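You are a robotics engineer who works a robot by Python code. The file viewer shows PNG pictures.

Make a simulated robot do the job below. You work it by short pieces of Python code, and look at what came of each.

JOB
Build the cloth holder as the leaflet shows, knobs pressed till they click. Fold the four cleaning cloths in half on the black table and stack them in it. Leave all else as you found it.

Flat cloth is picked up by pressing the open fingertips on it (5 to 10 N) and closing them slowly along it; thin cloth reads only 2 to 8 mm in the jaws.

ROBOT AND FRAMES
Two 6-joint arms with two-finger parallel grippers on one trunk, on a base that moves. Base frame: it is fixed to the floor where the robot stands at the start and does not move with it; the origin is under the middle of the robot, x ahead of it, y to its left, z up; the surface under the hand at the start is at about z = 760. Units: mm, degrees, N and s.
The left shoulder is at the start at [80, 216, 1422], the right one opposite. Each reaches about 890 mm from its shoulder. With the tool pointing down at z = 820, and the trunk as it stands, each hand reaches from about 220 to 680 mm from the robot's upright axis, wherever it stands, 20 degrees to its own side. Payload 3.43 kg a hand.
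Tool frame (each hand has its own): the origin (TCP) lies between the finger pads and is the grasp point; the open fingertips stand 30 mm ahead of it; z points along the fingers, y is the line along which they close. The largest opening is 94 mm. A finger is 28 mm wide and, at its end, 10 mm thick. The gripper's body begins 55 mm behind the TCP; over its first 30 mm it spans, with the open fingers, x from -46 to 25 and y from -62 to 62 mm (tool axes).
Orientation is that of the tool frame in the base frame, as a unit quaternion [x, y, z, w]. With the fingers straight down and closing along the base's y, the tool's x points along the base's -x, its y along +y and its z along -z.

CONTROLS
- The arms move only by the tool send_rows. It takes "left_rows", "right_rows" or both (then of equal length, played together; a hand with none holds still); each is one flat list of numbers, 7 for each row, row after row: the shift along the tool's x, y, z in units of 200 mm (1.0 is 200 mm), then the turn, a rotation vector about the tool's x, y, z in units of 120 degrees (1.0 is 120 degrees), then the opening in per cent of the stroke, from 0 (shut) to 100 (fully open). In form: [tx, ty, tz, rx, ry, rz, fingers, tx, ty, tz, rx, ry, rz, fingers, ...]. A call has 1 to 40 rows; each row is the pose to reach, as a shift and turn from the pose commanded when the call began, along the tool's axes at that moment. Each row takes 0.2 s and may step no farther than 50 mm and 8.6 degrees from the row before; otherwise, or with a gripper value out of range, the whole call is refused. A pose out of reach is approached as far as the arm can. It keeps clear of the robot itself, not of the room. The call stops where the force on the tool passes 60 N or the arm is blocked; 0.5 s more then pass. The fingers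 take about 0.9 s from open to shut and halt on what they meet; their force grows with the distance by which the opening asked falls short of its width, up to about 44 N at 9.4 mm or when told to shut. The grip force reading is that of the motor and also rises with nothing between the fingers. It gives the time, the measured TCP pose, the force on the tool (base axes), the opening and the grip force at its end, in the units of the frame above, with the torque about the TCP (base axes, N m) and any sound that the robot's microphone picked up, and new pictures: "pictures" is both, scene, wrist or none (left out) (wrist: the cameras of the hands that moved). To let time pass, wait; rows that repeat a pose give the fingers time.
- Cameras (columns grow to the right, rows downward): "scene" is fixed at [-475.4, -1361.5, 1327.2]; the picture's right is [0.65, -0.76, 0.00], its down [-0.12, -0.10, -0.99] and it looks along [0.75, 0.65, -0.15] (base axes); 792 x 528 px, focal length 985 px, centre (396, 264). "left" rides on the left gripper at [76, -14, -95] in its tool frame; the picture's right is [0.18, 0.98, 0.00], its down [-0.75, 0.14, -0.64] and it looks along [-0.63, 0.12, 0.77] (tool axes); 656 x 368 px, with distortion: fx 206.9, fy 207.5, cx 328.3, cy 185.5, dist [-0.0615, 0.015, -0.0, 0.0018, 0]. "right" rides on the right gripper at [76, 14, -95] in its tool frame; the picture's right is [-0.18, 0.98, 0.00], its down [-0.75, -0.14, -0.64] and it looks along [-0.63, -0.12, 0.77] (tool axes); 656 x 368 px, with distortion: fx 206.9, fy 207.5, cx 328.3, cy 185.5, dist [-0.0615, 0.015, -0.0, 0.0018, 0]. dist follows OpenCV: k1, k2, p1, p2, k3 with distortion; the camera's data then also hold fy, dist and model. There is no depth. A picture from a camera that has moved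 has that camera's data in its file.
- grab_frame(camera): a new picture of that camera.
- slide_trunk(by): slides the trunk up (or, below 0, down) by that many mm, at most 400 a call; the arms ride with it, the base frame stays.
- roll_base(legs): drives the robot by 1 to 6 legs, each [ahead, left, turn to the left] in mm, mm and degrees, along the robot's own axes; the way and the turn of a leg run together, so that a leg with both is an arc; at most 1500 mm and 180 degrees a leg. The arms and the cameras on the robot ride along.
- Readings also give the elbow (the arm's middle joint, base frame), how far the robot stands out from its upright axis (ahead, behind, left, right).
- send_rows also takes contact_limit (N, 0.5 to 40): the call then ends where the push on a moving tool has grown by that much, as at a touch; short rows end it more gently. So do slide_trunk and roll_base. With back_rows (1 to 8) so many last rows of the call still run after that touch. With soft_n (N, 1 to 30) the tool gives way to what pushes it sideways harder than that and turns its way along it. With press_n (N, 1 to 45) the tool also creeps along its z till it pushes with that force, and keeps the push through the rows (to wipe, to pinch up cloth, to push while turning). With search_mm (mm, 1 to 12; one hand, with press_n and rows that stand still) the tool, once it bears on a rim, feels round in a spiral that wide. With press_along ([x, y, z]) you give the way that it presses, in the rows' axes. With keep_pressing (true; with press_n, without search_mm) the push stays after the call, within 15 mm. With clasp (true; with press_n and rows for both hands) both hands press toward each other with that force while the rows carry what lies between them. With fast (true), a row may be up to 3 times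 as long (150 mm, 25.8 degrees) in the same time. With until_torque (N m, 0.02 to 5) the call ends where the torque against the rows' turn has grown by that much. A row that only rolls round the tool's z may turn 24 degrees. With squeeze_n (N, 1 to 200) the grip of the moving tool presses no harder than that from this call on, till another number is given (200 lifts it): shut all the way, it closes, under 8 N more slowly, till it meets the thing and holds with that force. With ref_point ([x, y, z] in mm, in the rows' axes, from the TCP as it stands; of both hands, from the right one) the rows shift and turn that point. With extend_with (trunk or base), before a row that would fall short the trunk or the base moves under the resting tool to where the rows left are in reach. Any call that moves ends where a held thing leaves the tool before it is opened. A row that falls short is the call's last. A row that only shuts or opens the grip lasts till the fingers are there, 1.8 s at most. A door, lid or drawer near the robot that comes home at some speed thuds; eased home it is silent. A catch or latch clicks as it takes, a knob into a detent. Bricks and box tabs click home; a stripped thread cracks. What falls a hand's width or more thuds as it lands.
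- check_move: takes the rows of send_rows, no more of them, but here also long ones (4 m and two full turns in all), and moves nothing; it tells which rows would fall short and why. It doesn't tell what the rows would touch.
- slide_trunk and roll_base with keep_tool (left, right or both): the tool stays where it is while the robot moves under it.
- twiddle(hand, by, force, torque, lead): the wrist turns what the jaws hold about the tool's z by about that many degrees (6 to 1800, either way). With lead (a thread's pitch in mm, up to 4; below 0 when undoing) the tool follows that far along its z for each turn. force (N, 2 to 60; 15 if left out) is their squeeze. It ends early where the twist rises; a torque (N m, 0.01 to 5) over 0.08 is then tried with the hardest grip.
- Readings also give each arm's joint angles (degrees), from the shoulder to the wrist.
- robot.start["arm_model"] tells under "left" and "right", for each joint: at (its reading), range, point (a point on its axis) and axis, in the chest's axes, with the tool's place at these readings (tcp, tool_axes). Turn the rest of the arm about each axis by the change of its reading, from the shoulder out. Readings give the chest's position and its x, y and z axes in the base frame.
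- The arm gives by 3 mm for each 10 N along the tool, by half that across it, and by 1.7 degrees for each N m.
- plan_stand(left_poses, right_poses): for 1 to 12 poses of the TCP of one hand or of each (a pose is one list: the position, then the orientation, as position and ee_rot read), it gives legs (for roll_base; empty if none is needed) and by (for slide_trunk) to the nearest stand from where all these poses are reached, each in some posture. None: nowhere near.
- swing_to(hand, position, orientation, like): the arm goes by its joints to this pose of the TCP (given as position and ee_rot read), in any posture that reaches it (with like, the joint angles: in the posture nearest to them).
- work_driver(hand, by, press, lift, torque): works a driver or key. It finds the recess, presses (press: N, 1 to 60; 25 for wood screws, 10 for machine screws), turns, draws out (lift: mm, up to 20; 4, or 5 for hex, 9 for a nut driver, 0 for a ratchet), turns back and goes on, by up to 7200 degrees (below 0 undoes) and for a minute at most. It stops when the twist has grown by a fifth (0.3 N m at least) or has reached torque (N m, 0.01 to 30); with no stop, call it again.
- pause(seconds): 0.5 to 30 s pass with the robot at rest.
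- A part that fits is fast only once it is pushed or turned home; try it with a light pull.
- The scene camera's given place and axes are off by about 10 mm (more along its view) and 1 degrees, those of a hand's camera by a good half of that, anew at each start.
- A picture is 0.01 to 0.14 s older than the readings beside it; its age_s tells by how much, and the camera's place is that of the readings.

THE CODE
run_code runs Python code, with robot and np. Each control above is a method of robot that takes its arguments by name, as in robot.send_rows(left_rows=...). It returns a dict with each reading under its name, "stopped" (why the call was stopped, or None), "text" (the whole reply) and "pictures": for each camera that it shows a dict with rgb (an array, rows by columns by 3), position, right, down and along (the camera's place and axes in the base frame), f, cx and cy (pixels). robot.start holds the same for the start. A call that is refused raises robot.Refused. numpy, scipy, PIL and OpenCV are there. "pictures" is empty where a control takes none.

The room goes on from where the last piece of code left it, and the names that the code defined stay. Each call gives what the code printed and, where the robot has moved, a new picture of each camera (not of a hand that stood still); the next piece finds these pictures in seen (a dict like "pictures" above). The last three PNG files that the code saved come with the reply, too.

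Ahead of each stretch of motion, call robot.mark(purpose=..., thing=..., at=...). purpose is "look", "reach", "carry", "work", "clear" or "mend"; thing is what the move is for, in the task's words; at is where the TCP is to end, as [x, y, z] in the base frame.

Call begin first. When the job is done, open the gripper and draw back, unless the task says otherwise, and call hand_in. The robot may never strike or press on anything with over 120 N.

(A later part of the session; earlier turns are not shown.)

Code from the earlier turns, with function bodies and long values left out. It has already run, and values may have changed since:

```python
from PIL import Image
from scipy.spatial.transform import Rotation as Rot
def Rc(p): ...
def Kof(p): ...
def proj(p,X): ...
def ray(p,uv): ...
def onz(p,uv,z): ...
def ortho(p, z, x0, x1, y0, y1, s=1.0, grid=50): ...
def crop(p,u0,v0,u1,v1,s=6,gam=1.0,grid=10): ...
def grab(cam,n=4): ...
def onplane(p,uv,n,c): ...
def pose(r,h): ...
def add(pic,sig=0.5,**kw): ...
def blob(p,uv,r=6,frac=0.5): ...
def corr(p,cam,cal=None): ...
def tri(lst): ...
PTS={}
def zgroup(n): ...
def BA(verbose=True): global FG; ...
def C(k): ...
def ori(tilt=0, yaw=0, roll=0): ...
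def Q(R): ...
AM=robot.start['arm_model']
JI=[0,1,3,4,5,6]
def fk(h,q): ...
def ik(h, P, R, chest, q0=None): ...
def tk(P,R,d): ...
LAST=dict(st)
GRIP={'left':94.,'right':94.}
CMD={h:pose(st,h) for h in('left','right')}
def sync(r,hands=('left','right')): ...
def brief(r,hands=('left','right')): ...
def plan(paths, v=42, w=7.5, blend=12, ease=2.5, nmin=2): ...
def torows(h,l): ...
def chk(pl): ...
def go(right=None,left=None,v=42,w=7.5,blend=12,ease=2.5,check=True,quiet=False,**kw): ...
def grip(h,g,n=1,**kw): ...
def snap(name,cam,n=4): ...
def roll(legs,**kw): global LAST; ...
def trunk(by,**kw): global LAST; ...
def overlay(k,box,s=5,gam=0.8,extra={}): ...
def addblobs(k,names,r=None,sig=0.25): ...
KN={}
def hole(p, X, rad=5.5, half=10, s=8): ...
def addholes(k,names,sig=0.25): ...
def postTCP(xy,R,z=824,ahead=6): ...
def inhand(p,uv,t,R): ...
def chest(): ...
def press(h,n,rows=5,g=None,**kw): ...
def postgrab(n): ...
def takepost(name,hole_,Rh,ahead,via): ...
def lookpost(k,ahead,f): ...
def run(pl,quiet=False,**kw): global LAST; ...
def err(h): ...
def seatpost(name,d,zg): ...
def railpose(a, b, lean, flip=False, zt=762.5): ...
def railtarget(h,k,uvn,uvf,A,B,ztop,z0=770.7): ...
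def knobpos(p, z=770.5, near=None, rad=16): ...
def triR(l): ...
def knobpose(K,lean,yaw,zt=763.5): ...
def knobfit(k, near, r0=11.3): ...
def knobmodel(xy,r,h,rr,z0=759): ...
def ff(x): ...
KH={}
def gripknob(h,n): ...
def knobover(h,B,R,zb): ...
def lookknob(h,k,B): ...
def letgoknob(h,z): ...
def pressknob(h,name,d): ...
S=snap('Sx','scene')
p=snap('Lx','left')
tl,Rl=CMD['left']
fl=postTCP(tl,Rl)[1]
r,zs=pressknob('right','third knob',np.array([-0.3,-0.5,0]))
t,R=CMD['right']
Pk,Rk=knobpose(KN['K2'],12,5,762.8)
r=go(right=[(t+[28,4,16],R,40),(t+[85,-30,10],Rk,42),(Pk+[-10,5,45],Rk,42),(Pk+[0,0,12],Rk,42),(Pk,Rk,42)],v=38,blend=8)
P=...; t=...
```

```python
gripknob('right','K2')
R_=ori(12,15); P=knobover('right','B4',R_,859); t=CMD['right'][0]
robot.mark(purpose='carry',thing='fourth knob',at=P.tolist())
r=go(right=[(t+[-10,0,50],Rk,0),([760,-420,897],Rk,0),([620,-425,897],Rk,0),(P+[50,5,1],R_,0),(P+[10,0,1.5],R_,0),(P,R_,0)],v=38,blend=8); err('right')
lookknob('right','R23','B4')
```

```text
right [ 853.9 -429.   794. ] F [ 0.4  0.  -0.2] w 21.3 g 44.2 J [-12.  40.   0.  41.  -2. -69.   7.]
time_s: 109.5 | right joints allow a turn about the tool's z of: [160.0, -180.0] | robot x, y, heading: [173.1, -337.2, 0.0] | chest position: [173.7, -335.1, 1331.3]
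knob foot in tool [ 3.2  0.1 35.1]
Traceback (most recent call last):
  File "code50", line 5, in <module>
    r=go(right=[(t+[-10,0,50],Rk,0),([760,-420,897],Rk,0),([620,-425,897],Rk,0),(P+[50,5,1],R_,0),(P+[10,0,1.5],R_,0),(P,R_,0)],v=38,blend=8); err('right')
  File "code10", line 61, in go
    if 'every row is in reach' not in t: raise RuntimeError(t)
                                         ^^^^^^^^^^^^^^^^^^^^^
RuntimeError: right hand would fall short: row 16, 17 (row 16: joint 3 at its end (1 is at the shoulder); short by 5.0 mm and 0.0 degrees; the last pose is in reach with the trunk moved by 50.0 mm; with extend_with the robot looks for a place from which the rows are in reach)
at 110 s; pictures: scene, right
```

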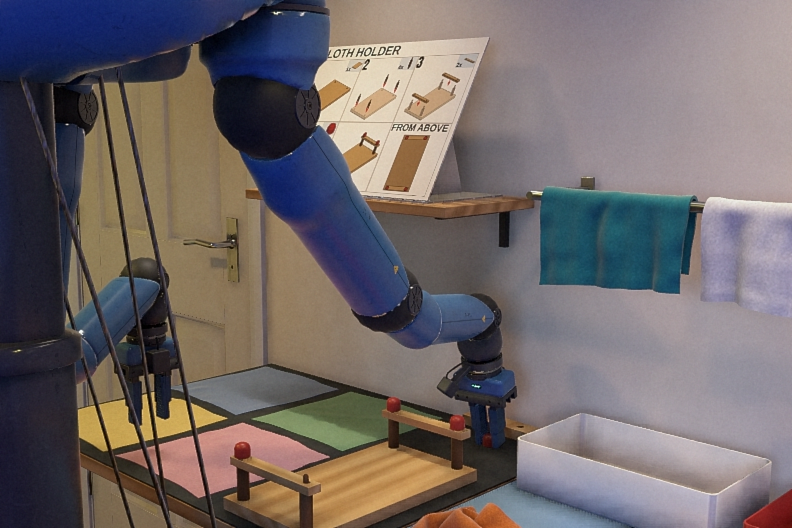

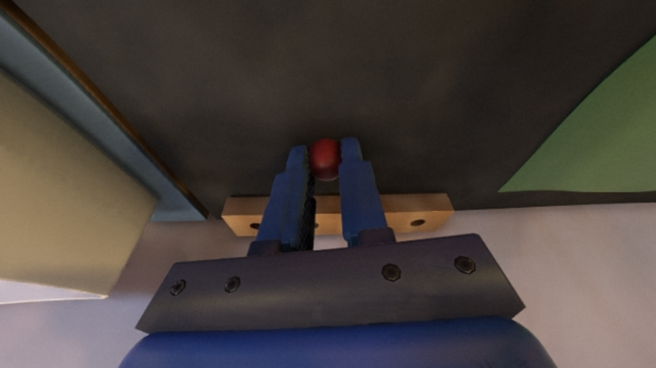

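```python
def shiftcmd(d):
    for h in CMD: CMD[h]=(CMD[h][0]+d,CMD[h][1])
def trunk(by,**kw):
    global LAST
    z0=LAST['chest position'][2]; r=robot.slide_trunk(by=by,**kw); LAST=r; shiftcmd(np.array([0,0,r['chest position'][2]-z0])); brief(r); err('left'); err('right'); return r
trunk(40)
R_=ori(12,25); P=knobover('right','B4',R_,859.5); t=CMD['right'][0]
r=go(right=[([770,-420,897],Rk,0),([620,-425,897],Rk,0),(P+[50,5,2],R_,0),(P+[10,0,3],R_,0),(P,R_,0)],v=38,blend=8); err('right')
lookknob('right','R23','B4')
```

```text
left [450.8 -30.1 889.1] F [-0.7  1.4 -2. ] w 39.9 g 0.0 J [  25.  -21.    0.  131.   -0. -110. -120.]
right [ 854.3 -428.9  833.6] F [0.  2.  0.3] w 21.3 g 44.3 J [-12.  40.   0.  41.  -2. -69.   7.]
time_s: 110.6 | robot x, y, heading: [173.1, -337.2, 0.0] | chest position: [174.3, -335.0, 1371.6]
left off by [ 0.8 -0.1 -1.2] [0.01, 0.16, 0.06]
right off by [ 0.4  0.  -1.8] [-0.32, -0.09, 0.27]
right [ 382.8 -467.9  892.7] F [ 1.4  0.  -0.1] w 21.3 g 43.8 J [-36. -40.   0. 141.  -2. -89.  11.]
time_s: 114.3 | right joints allow a turn about the tool's z of: [20.0, -180.0] | robot x, y, heading: [173.2, -337.2, 0.0] | chest position: [173.6, -335.1, 1371.6]
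right off by [ 0.   0.3 -1.8] [-0.27, -0.17, -0.06]
{'kb': array([ 386.7, -466.3,  857.7]), 'T': array([ 386.6, -466.4,  854. ]), 'F': array([ 386.6, -466.4,  842.7])}
at 114 s; pictures: scene, right, left, a.png, b.png
```

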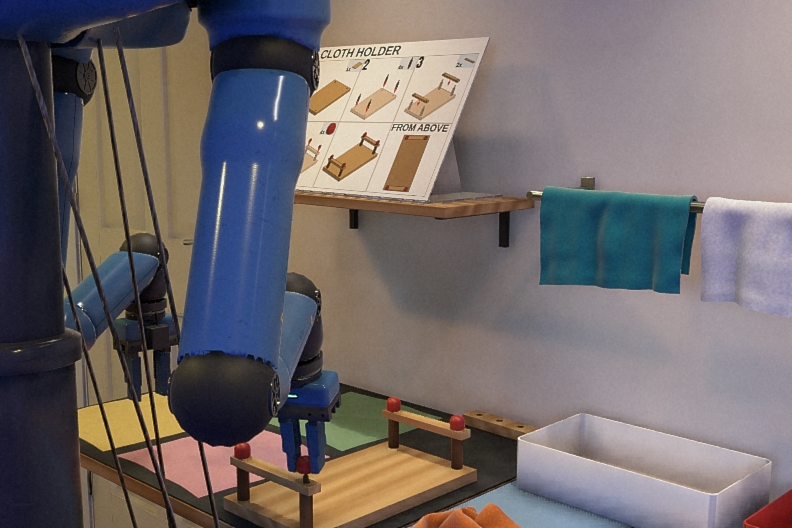

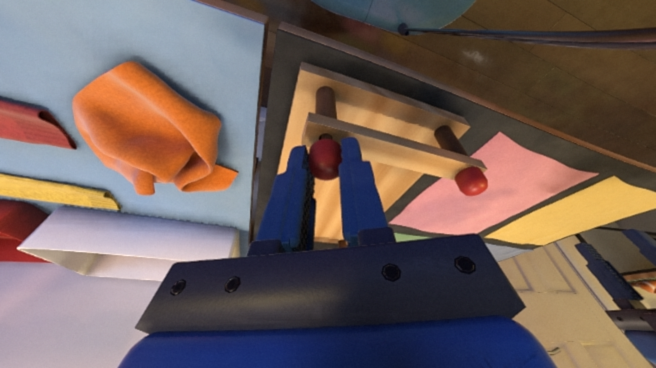

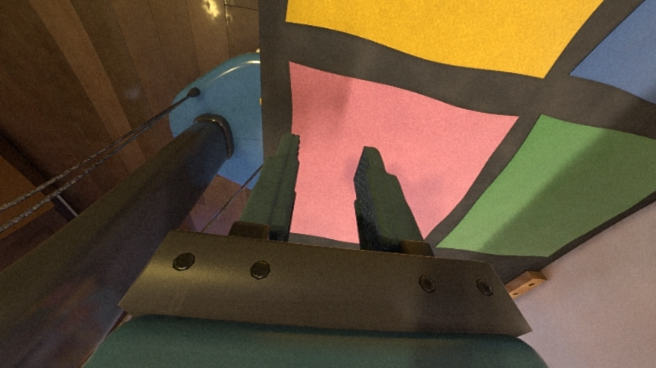

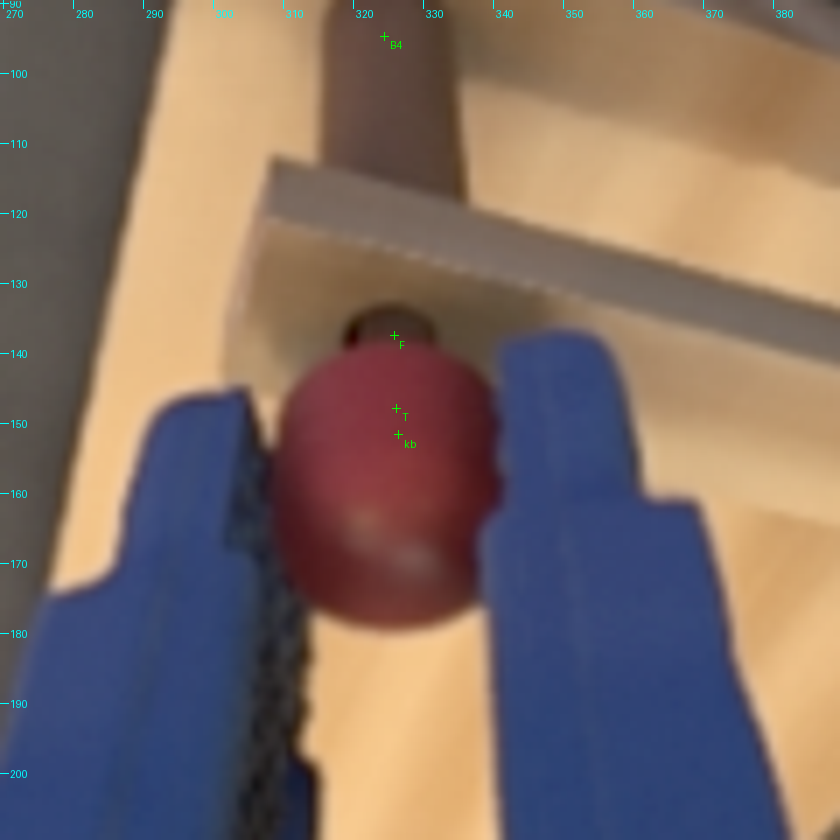

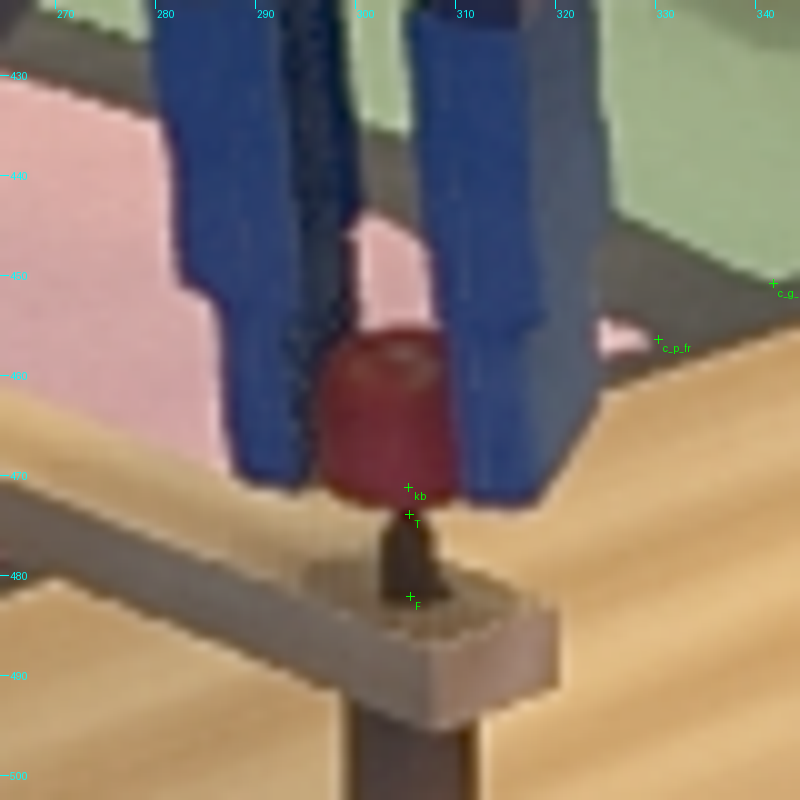

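```python
r,zs=pressknob('right','fourth knob',np.array([0.4,0.2,0]))
assert 'snap' in r['text']
r=letgoknob('right',zs+1.2); err('right')
Lp=snap('L8','left')
ortho(Lp,760.2,350,750,-320,320,2).save('a.png')
```

```text
right [ 383.9 -466.9  876.4] F [-0.2  0.4 22.5] w 21.3 g 44.0 J [-36. -41.   0. 138.  -2. -85.  11.]
time_s: 116.4 | right joints allow a turn about the tool's z of: [20.0, -180.0] | robot x, y, heading: [173.1, -337.2, 0.0] | chest position: [172.6, -334.7, 1371.8] | heard: snap
right off by [0.7 1.1 7.2] [0.05, -0.58, 0.09]
seat at 877.7
right off by [ 0.4  0.1 -1.3] [-0.09, 0.1, -0.03]
at 118 s; pictures: scene, right, a.png
```

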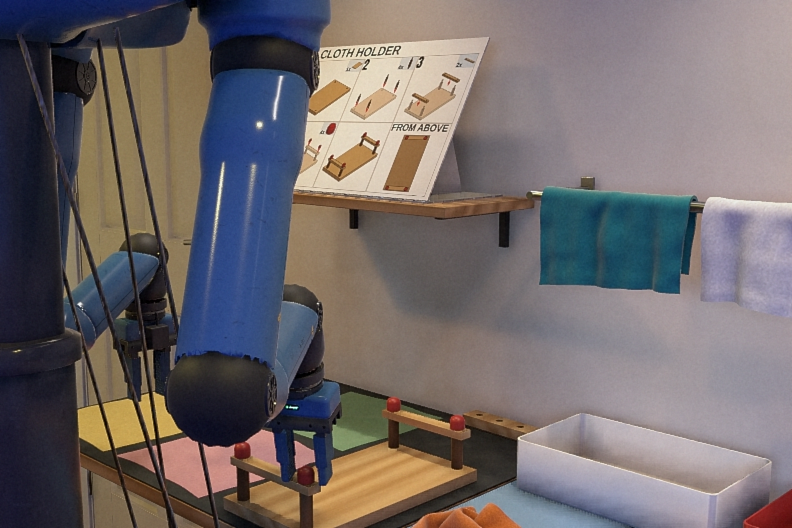

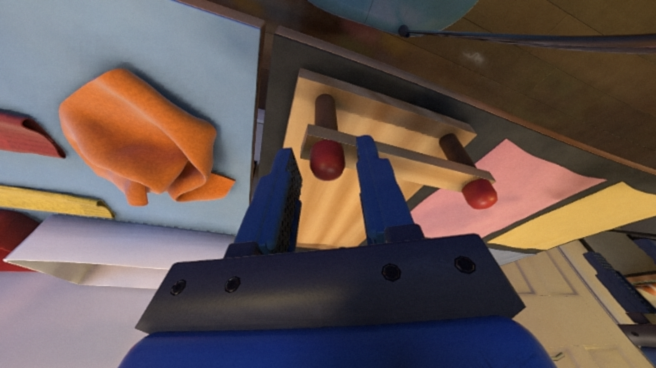

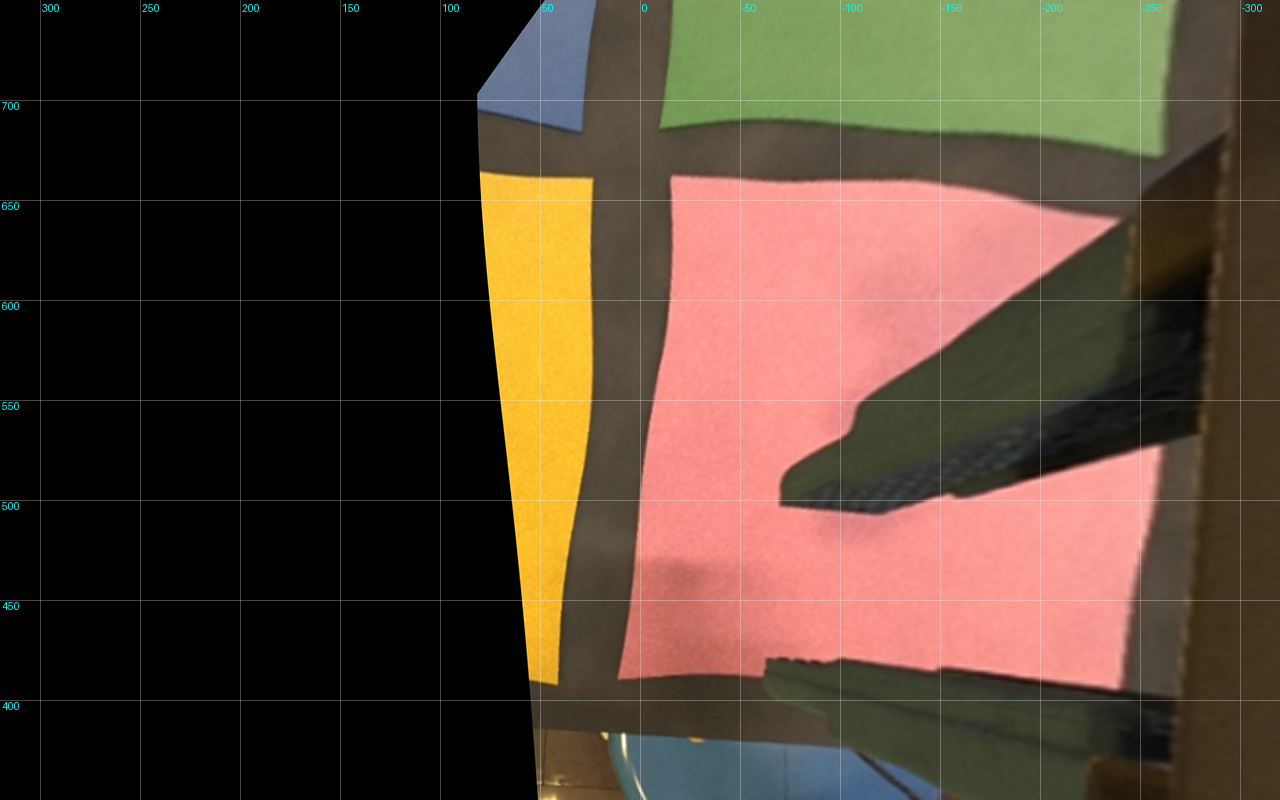

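```python
HC=np.mean([PTS[b] for b in('B1','B2','B3','B4')],0); HY=np.degrees(np.arctan2(*(PTS['B1']+PTS['B2']-PTS['B3']-PTS['B4'])[1::-1])); print(HC,HY)
def pair(c,yaw,z,half=100,lean=0):
    # c: middle between the hands; yaw: direction in which the fingers close; lean>0 points the fingers that way
    n=np.array([-np.sin(np.radians(yaw)),np.cos(np.radians(yaw)),0]); L=Rot.from_rotvec(-n*np.radians(lean)).as_matrix(); o={}
    for h,s in(('left',1),('right',-1)):
        R=L@ori(0,yaw-90*s); tip=np.r_[c[:2],z]+n*s*half; o[h]=(tip-R[:,2]*30,R)
    return o   # z is the height of the fingertips
def segd(a,b,c,d):
    s=np.linspace(0,1,25)[:,None]; A=a+(b-a)*s; B=c+(d-c)*s; return np.linalg.norm(A[:,None]-B[None],axis=2).min()
def testpair(name,o,ch):
    Rz=Rot.from_euler('z',ch[3],degrees=True).as_matrix(); s=''; E={}
    for h in o:
        q0=np.array(AM[h]['at']); q0[6]=-90 if h=='left' else -90
        q,e,el,w=ik(h,*o[h],ch,q0); E[h]=(el,w,o[h][0]); s+=' %s %s e%.0f'%(h[0],q[JI].round(0),e)
    d=min(segd(E['left'][i],E['left'][i+1],E['right'][j],E['right'][j+1]) for i in(0,1) for j in(0,1))
    print(name,s,'gap %.0f'%d)
ch=np.array([175,-150,1411,-12.])
for nm,o in [('pinch',pair([426,-116],-5.7,760)),('top',pair([500,-123],-5.7,850)),('rel',pair([610,-134],-5.7,765)),('green',pair([706,-137],-3.3,760)),('lift',pair([520,-125],-5.7,905)),('mid',pair([540,-220],-55,915)),('in',pair([548,-310],HY-90,915)),('far',pair([539,-460],HY-90,910)),('end',pair([546,-350],HY-90,790)),('end30',pair([546,-350],HY-90,790,lean=25))]: testpair(nm,o,ch)
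```

```text
[ 542.5 -407.8  780.7] -3.499483752242093
pinch  l [-12. -31. 112.  -0. -81. -72.] e0 r [-50. -14. 101.   0. -87. -46.] e0 gap 200
top  l [  -6.  -21.  122.   -0. -101.  -78.] e0 r [ -41.   -5.  109.    0. -103.  -56.] e0 gap 200
rel  l [ -2.  -3.  92.  -0. -88. -82.] e0 r [-32.  11.  75.   0. -85. -64.] e0 gap 200
green  l [  1.  12.  73.  -0. -84. -82.] e0 r [-28.  31.  43.   0. -74. -71.] e0 gap 200
lift  l [  -5.  -16.  129.   -0. -112.  -79.] e0 r [ -39.   -1.  114.    0. -113.  -57.] e0 gap 200
mid  l [ -21.    7.  107.   -0. -114. -112.] e0 r [ -34.  -11.  126.    0. -115.  -13.] e0 gap 185
in  l [ -34.   25.   81.    0. -106. -138.] e0 r [ -29.  -14.  129.    0. -115.   21.] e0 gap 135
far  l [ -44.   50.   36.    0.  -86. -127.] e0 r [   6.  -16.  129.    0. -113.  -15.] e0 gap 161
end  l [ -37.   33.   45.    0.  -78. -134.] e0 r [-20. -18. 109.   0. -91.  12.] e0 gap 150
end30  l [ -28.   19.   63.   21.  -68. -149.] e0 r [ -41.  -12.  100.  -21. -101.   30.] e0 gap 126
at 118 s; pictures: none, as the robot has not moved
```

```python
robot.mark(purpose='clear',thing='cloth holder',at=(CMD['right'][0]+[0,0,50]).tolist())
trunk(50)
def roll(legs,**kw):
    global LAST
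    def fr(r):
        A=np.array(r['chest axes']); return np.array(r['chest position']),Rot.from_euler('z',np.arctan2(A[0][1],A[0][0])).as_matrix()
    p0,A0=fr(LAST); r=robot.roll_base(legs=legs,**kw); LAST=r; p1,A1=fr(r); Dm=A1@A0.T
    for h in CMD: CMD[h]=(p1+Dm@(CMD[h][0]-p0),Dm@CMD[h][1])
    brief(r); err('left'); err('right'); return r
robot.mark(purpose='reach',thing='pink cloth',at=[353,-322,928])
r=roll([[-8,187,-12]]); print(r['chest axes'])
```

```text
left [450.  -30.4 939.2] F [-0.6  0.5 -2.4] w 39.9 g 0.1 J [  25.  -21.    0.  131.   -0. -110. -120.]
right [ 383.5 -467.8  927.5] F [-0.9 -0.9 -0.3] w 40.2 g 0.0 J [-36. -40.   0. 138.  -2. -86.  10.]
time_s: 119.4 | robot x, y, heading: [173.1, -337.2, 0.0] | chest position: [173.5, -335.2, 1421.8]
left off by [ 0.  -0.4 -1.3] [0.01, 0.16, 0.06]
right off by [ 0.3  0.2 -1.6] [-0.09, 0.1, -0.03]
left [520.3  91.1 939.3] F [0.4 0.2 0.3] w 39.9 g 0.0 J [  25.  -21.    0.  131.   -0. -110. -120.]
right [ 363.  -322.4  927.9] F [ 0.  -0.6 -0.6] w 40.2 g 0.1 J [-36. -40.   0. 138.  -2. -86.  10.]
time_s: 121.7 | robot x, y, heading: [186.7, -149.6, -12.5] | chest position: [185.7, -148.2, 1421.6]
left off by [ 0.  -0.8 -1. ] [0.09, 0.07, -0.08]
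right off by [ 0.3 -0.2 -1. ] [-0.09, 0.09, -0.02]
[[0.9768, -0.2144, 0.0001], [0.2144, 0.9768, -0.0009], [0.0001, 0.0009, 1.0]]
at 122 s; pictures: scene, right, left
```

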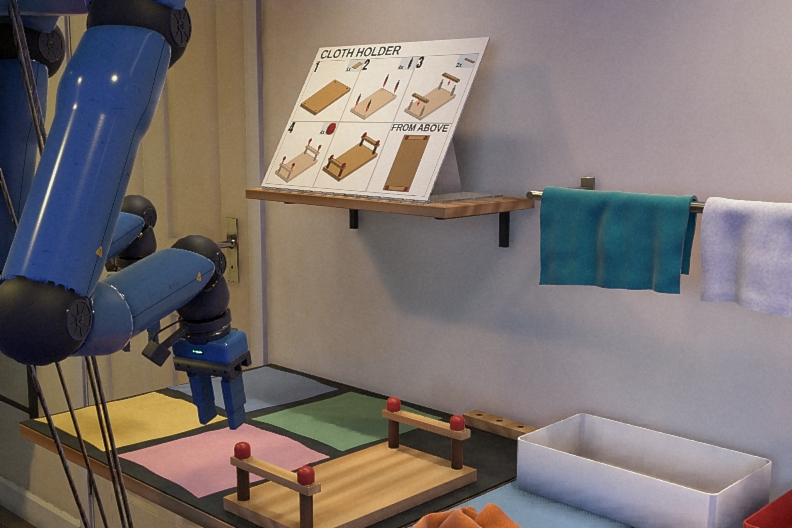

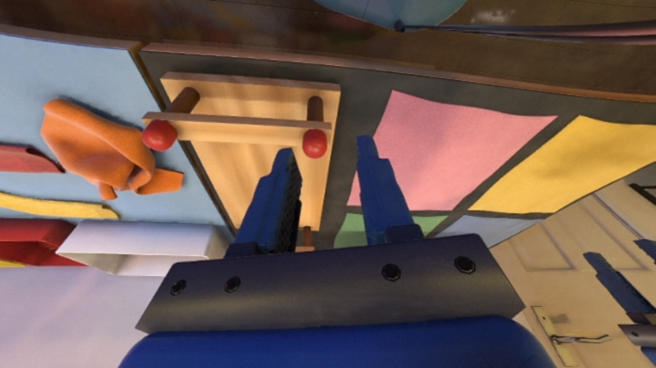

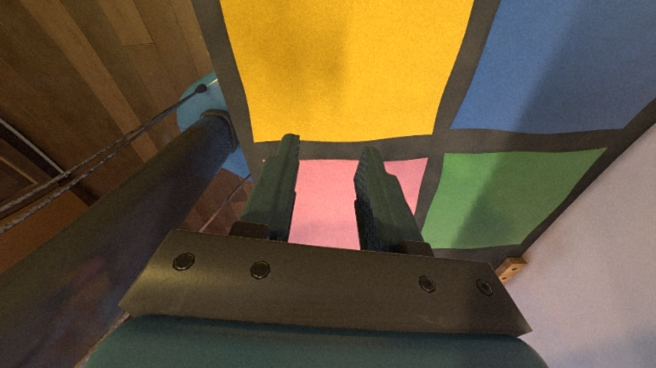

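```python
R24=snap('R24','right'); L9=snap('L9','left'); S7=snap('S7','scene')
ortho(R24,760.2,350,750,-320,320,2,25).save('a.png'); ortho(C('L0'),760.2,350,750,-320,320,2,25).save('b.png'); crop(S7,200,380,500,528,5,0.8).save('c.png')
```

```text
at 122 s; pictures: a.png, b.png, c.png
```

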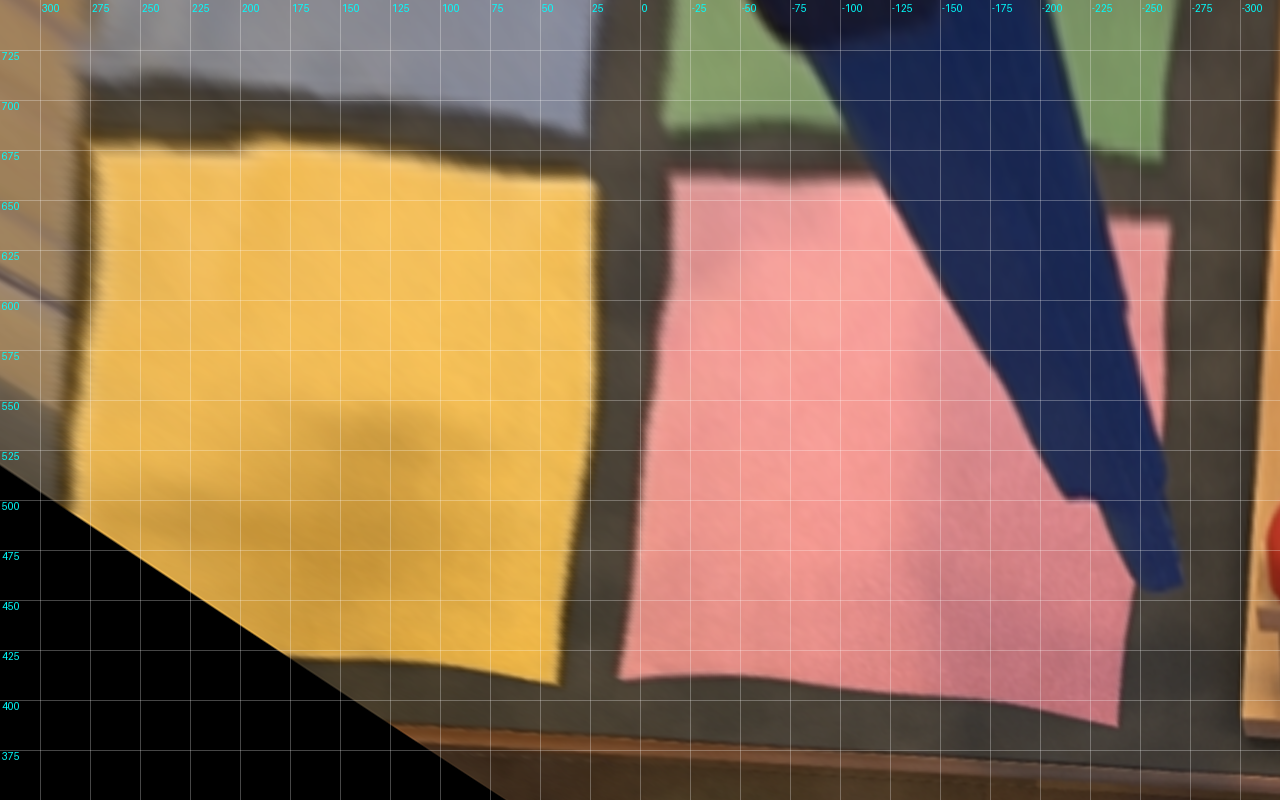

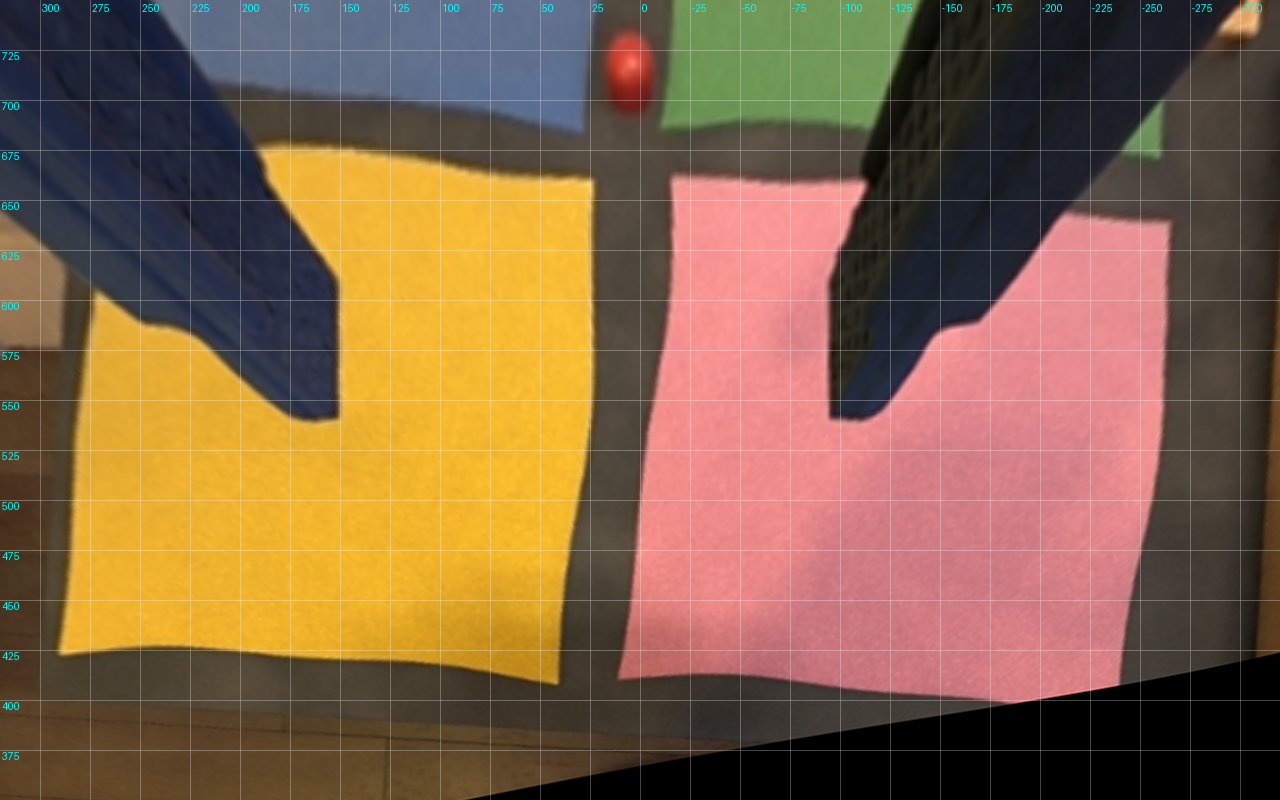

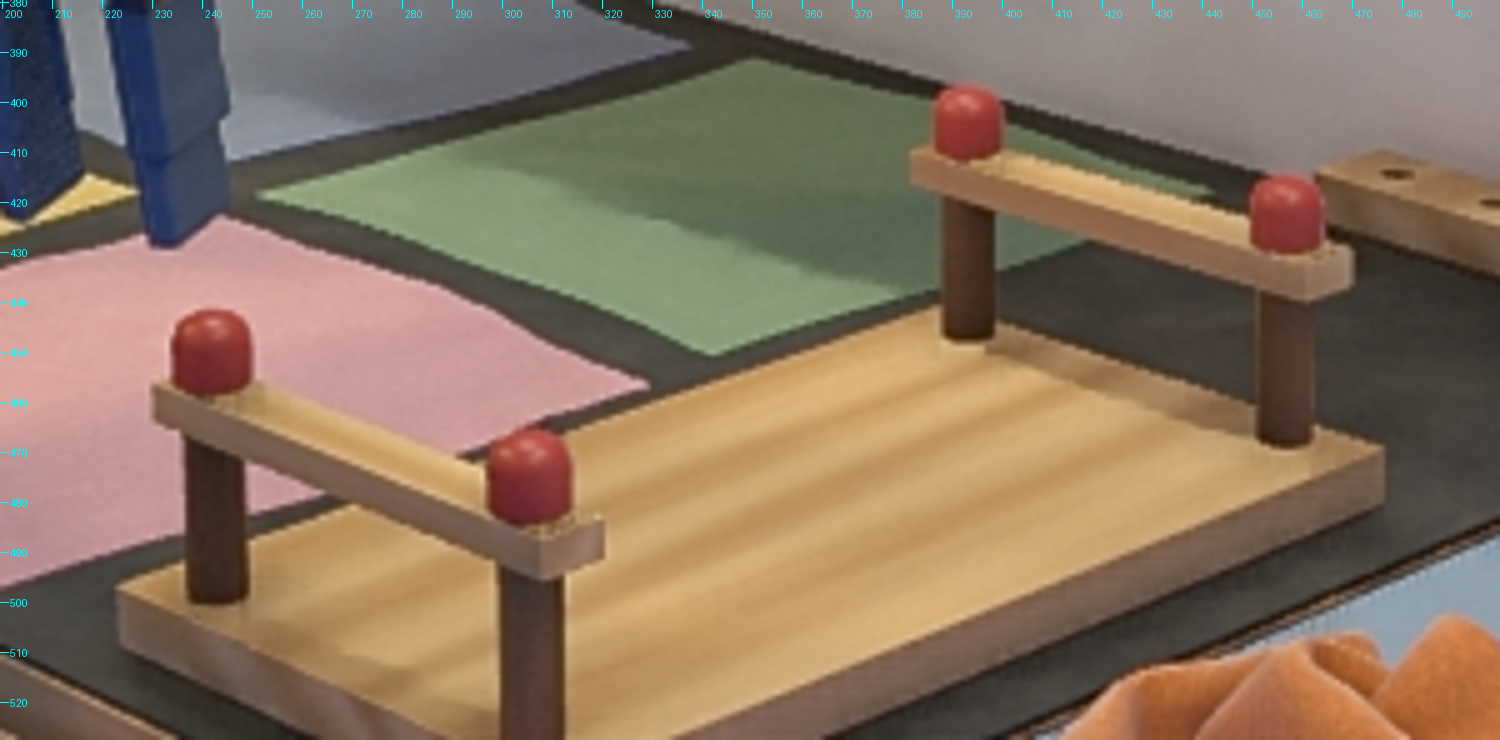

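```python
def gopair(way,**kw):
    # way: list of (pair, grip)
    return go(left=[(o['left'][0],o['left'][1],g) for o,g in way],right=[(o['right'][0],o['right'][1],g) for o,g in way],**kw)
yaw=-5.5; u=np.array([np.cos(np.radians(yaw)),np.sin(np.radians(yaw))])
c0=np.array([402,-114.5])+u*26
o=pair(c0,yaw,765)
robot.mark(purpose='reach',thing='pink cloth',at=o['right'][0].tolist())
tr=CMD['right'][0]; tl=CMD['left'][0]; o1=pair(c0,yaw,800); o2=pair(c0,yaw,870)
r=go(left=[((tl+o1['left'][0])/2,o['left'][1],36),(o1['left'][0],o['left'][1],36),(o['left'][0],None,36)],
     right=[([415,-240,915],ori(4,62),36),(o1['right'][0],o['right'][1],36),(o['right'][0],None,36)],v=38); err('left'); err('right')
```

```text
left [437.3 -19.  794.1] F [-1.7  0.6  1.6] w 36.8 g 0.0 J [-14. -32.   0. 111.   0. -79. -69.]
right [ 418.4 -218.1  793.5] F [0.8 1.5 0.3] w 37.4 g 0.0 J [-51. -15.   0. 100.   0. -86. -46.]
time_s: 124.8 | left joints allow a turn about the tool's z of: [100.0, -240.0] | right joints allow a turn about the tool's z of: [210.0, -120.0] | robot x, y, heading: [186.6, -149.9, -12.5] | chest position: [185.5, -149.9, 1421.6]
left off by [-0.2 -1.5 -0.9] [0.01, 0.16, -0.01]
right off by [ 0.1 -1.6 -1.5] [-0.15, 0.17, -0.09]
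at 125 s; pictures: scene, right, left
```

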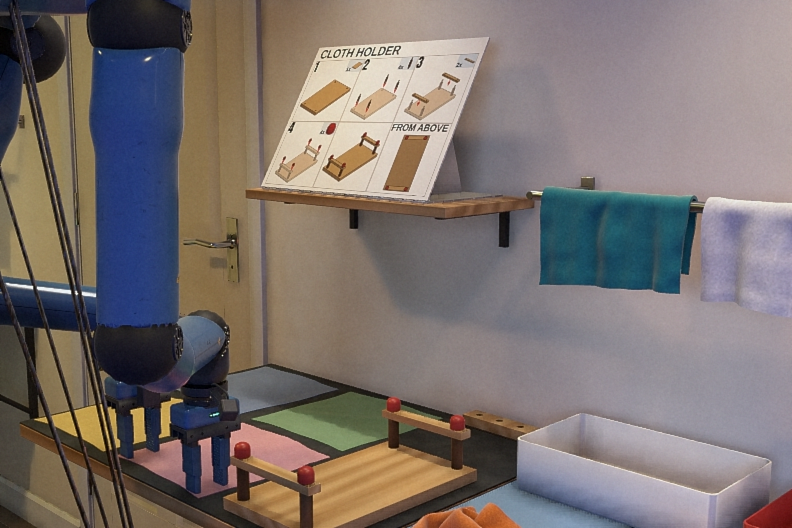

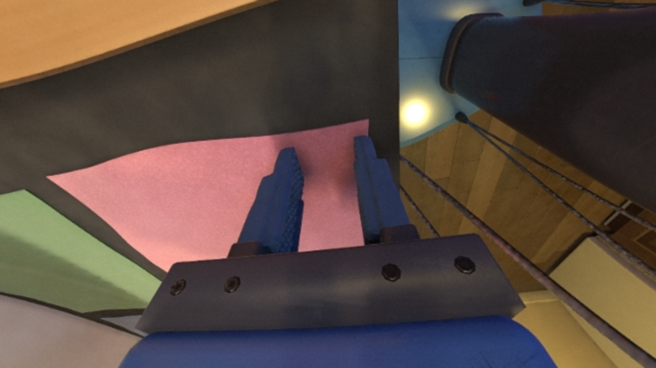

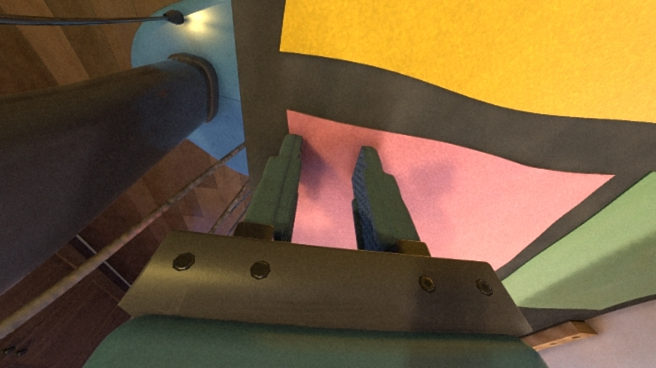

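```python
def pinch(n=8,w0=None,hold=4,steps=7,shift=None):
    pl={}
    for h in('left','right'):
        t,R=CMD[h]; g0=GRIP[h]; sh=np.zeros(3) if shift is None else shift
        pl[h]=[(t,R,g0)]*hold+[(t+sh*(i+1)/steps,R,g0*(1-(i+1)/steps)) for i in range(steps)]+[(t+sh,R,0)]*2
    return run(pl,press_n=n)
robot.mark(purpose='work',thing='pink cloth',at=CMD['right'][0].tolist())
r=pinch(8)
def views(tag,sbox=(60,380,360,528)):
    L=snap('L'+tag,'left',3); R=snap('R'+tag,'right',3); S=snap('S'+tag,'scene',3)
    a=crop(L,200,70,460,260,3,0.7,20); b=crop(R,200,70,460,260,3,0.7,20); im=Image.new('RGB',(1560,570)); im.paste(a,(0,0)); im.paste(b,(780,0)); im.save('a.png')
    crop(S,*sbox,5,0.8,20).save('b.png'); return L,R,S
L,R,S=views('a')
```

```text
left [436.5 -19.6 791.5] F [-2.2 -2.4  7.7] w 5.2 g 30.2 J [-14. -32.   0. 111.   0. -79. -70.]
right [ 418.6 -217.3  791.9] F [0.  1.7 7.8] w 8.4 g 17.3 J [-51. -15.   0. 100.   0. -85. -46.]
time_s: 133.6 | left joints allow a turn about the tool's z of: [100.0, -240.0] | right joints allow a turn about the tool's z of: [210.0, -120.0] | robot x, y, heading: [186.6, -149.9, -12.5] | chest position: [184.4, -149.7, 1421.7]
at 134 s; pictures: scene, right, left, a.png, b.png
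```

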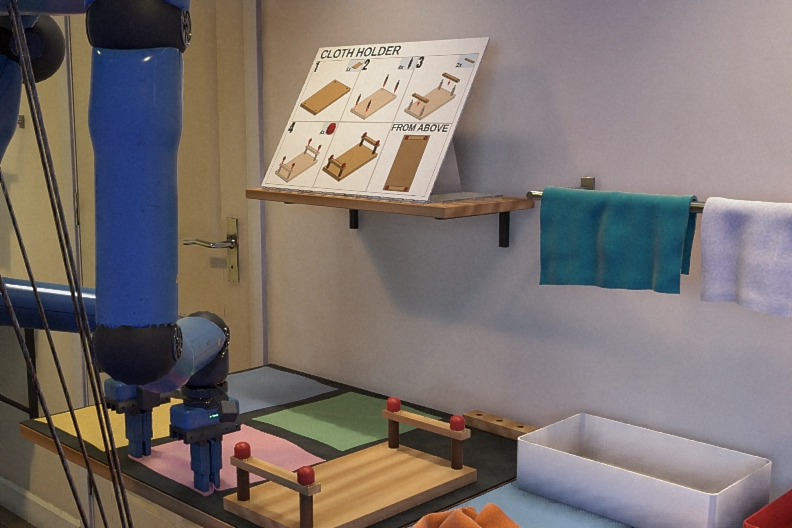

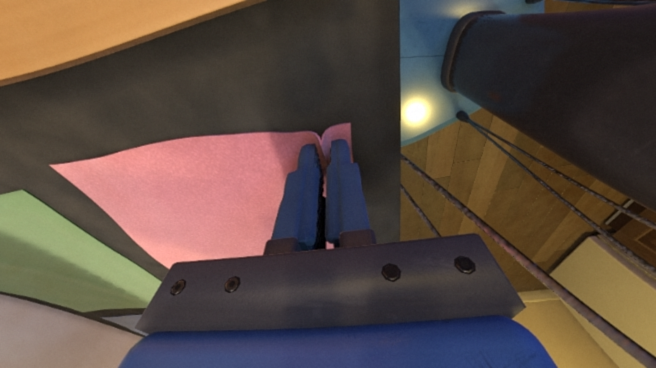

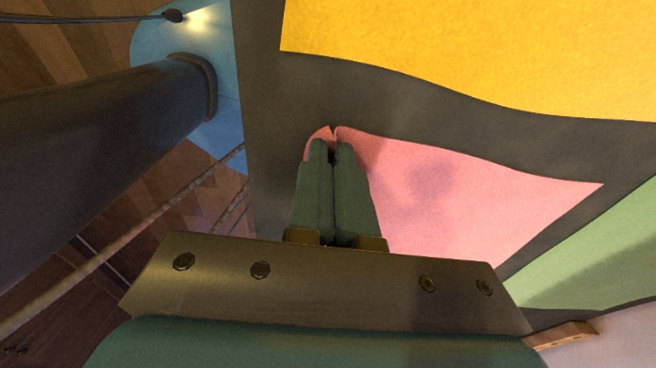

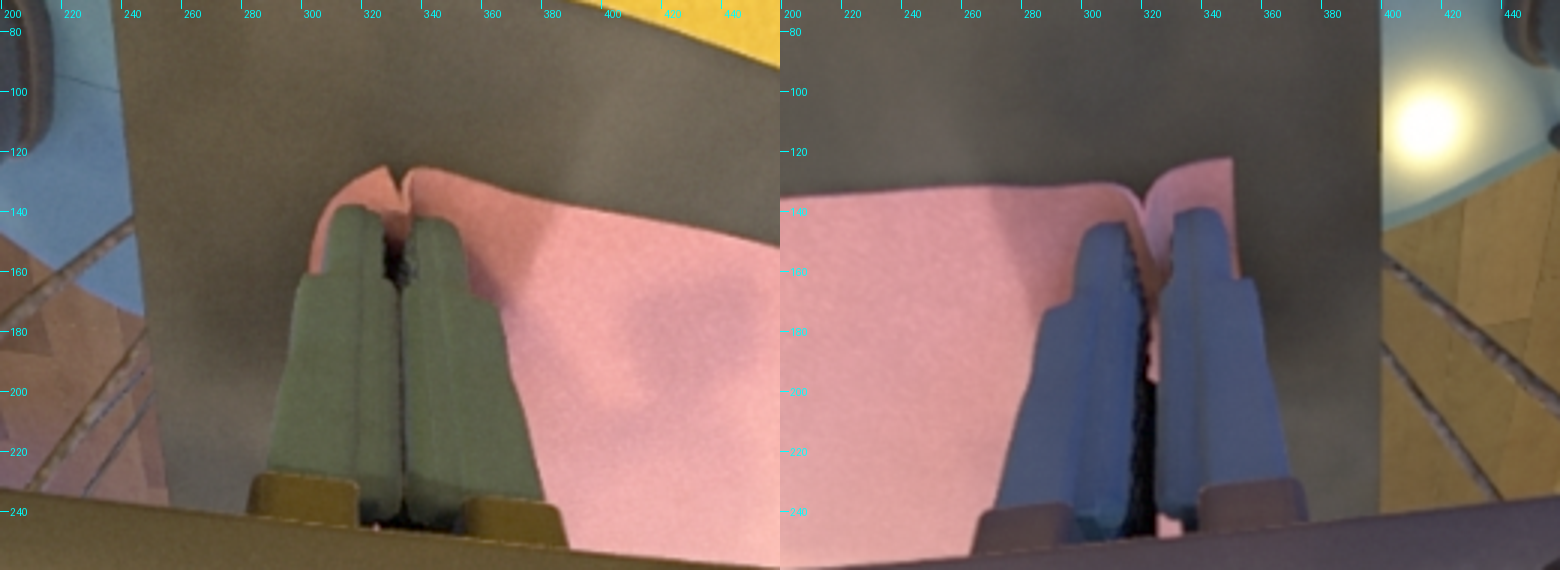

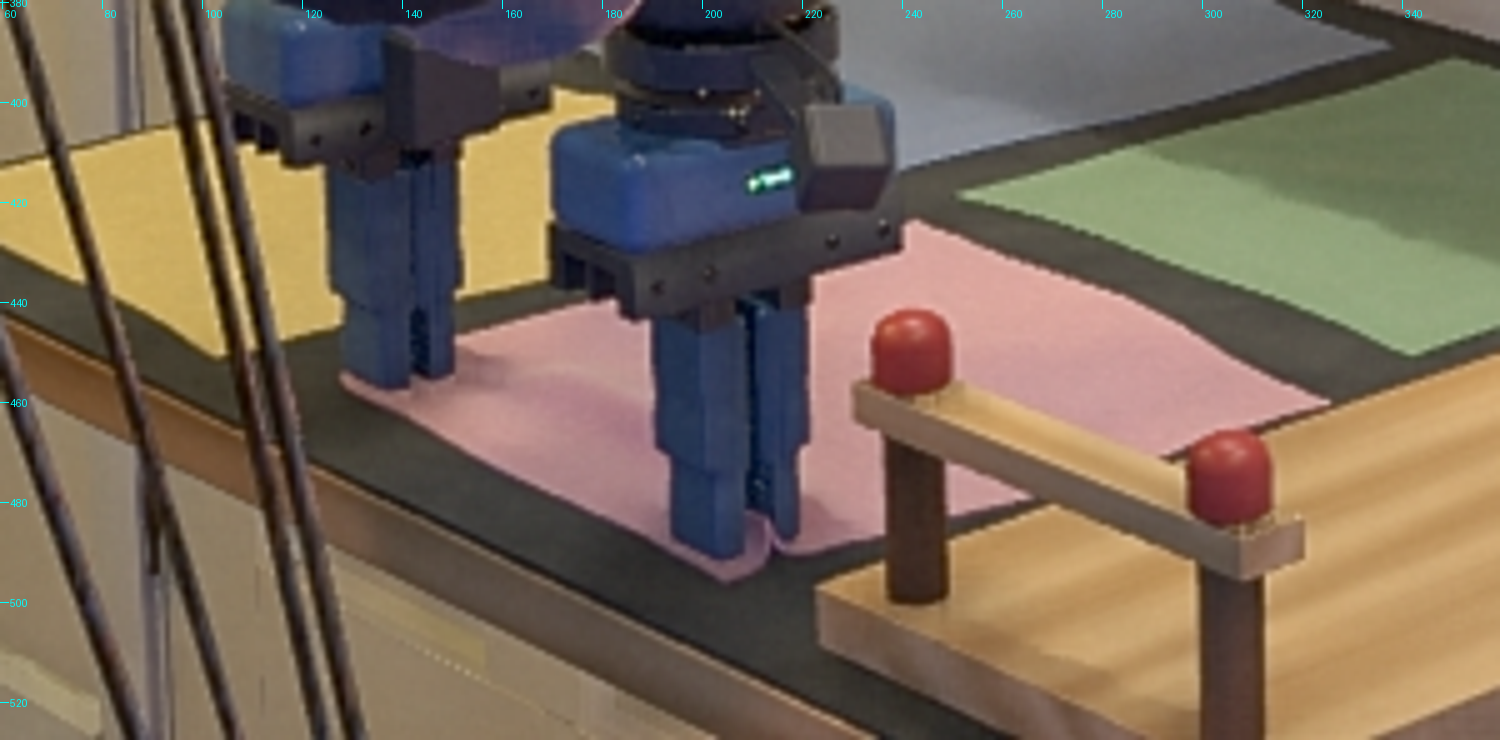

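```python
crop(L,560,150,640,210,8,0.7).save('c.png')
fl=onz(L,[(603,183)],760.5)[0]; fr=onz(R,[(50,164)],760.5)[0]; print(fl,fr,onz(S,[(240,423.3),(326,460)],760.5))
cm=(CMD['left'][0]+CMD['right'][0])/2; Dd=((fl+fr)/2-cm)[:2]@u+2; print(cm,Dd)
hem=253-(Dd-3); trav=Dd-hem-3; print(hem,trav)
def relmove(way,**kw):
    # way: list of (shift vector, grip) for both hands alike
    return go(**{h:[(CMD[h][0]+np.array(d,float),None,g) for d,g in way] for h in('left','right')},**kw)
def arc(trav,H,zend,n=9):
    w=[]
    for a in np.linspace(0,np.pi,n)[1:]:
        s=(1-np.cos(a))/2*0.6+a/np.pi*0.4; w.append((np.r_[u*trav*s,H*np.sin(a)+zend*s],0))
    return w
robot.mark(purpose='work',thing='fold the pink cloth',at=(CMD['right'][0]+np.r_[u*trav,12]).tolist())
r=relmove(arc(trav,68,14),v=20,blend=8); err('left'); err('right')
L,R,S=views('b')
```

```text
[656.8 -23.2 760.5] [ 619.7 -271.7  760.5] [[ 653.6  -19.3  760.5]
 [ 620.9 -271.6  760.5]]
[ 427.6 -118.5  791.7] 214.51787641507502
41.48212358492498 170.03575283015005
left [606.5 -35.8 803.9] F [-2.6 -1.8  3.8] w 2.1 g 15.6 J [ -2.  -7.   0.  95.   0. -88. -81.]
right [ 588.  -234.1  803. ] F [-0.6  3.2  0.4] w 8.0 g 15.2 J [-34.   8.   0.  78.   0. -86. -63.]
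time_s: 137.1 | left joints allow a turn about the tool's z of: [90.0, -250.0] | right joints allow a turn about the tool's z of: [230.0, -100.0] | robot x, y, heading: [186.6, -149.9, -12.5] | chest position: [185.1, -149.6, 1421.7]
left off by [ 0.7  0.1 -1.6] [-0.32, 0.02, -0.09]
right off by [ 0.1 -0.5 -2.9] [0.01, 0.16, -0.34]
at 137 s; pictures: scene, right, left, c.png, a.png, b.png
```

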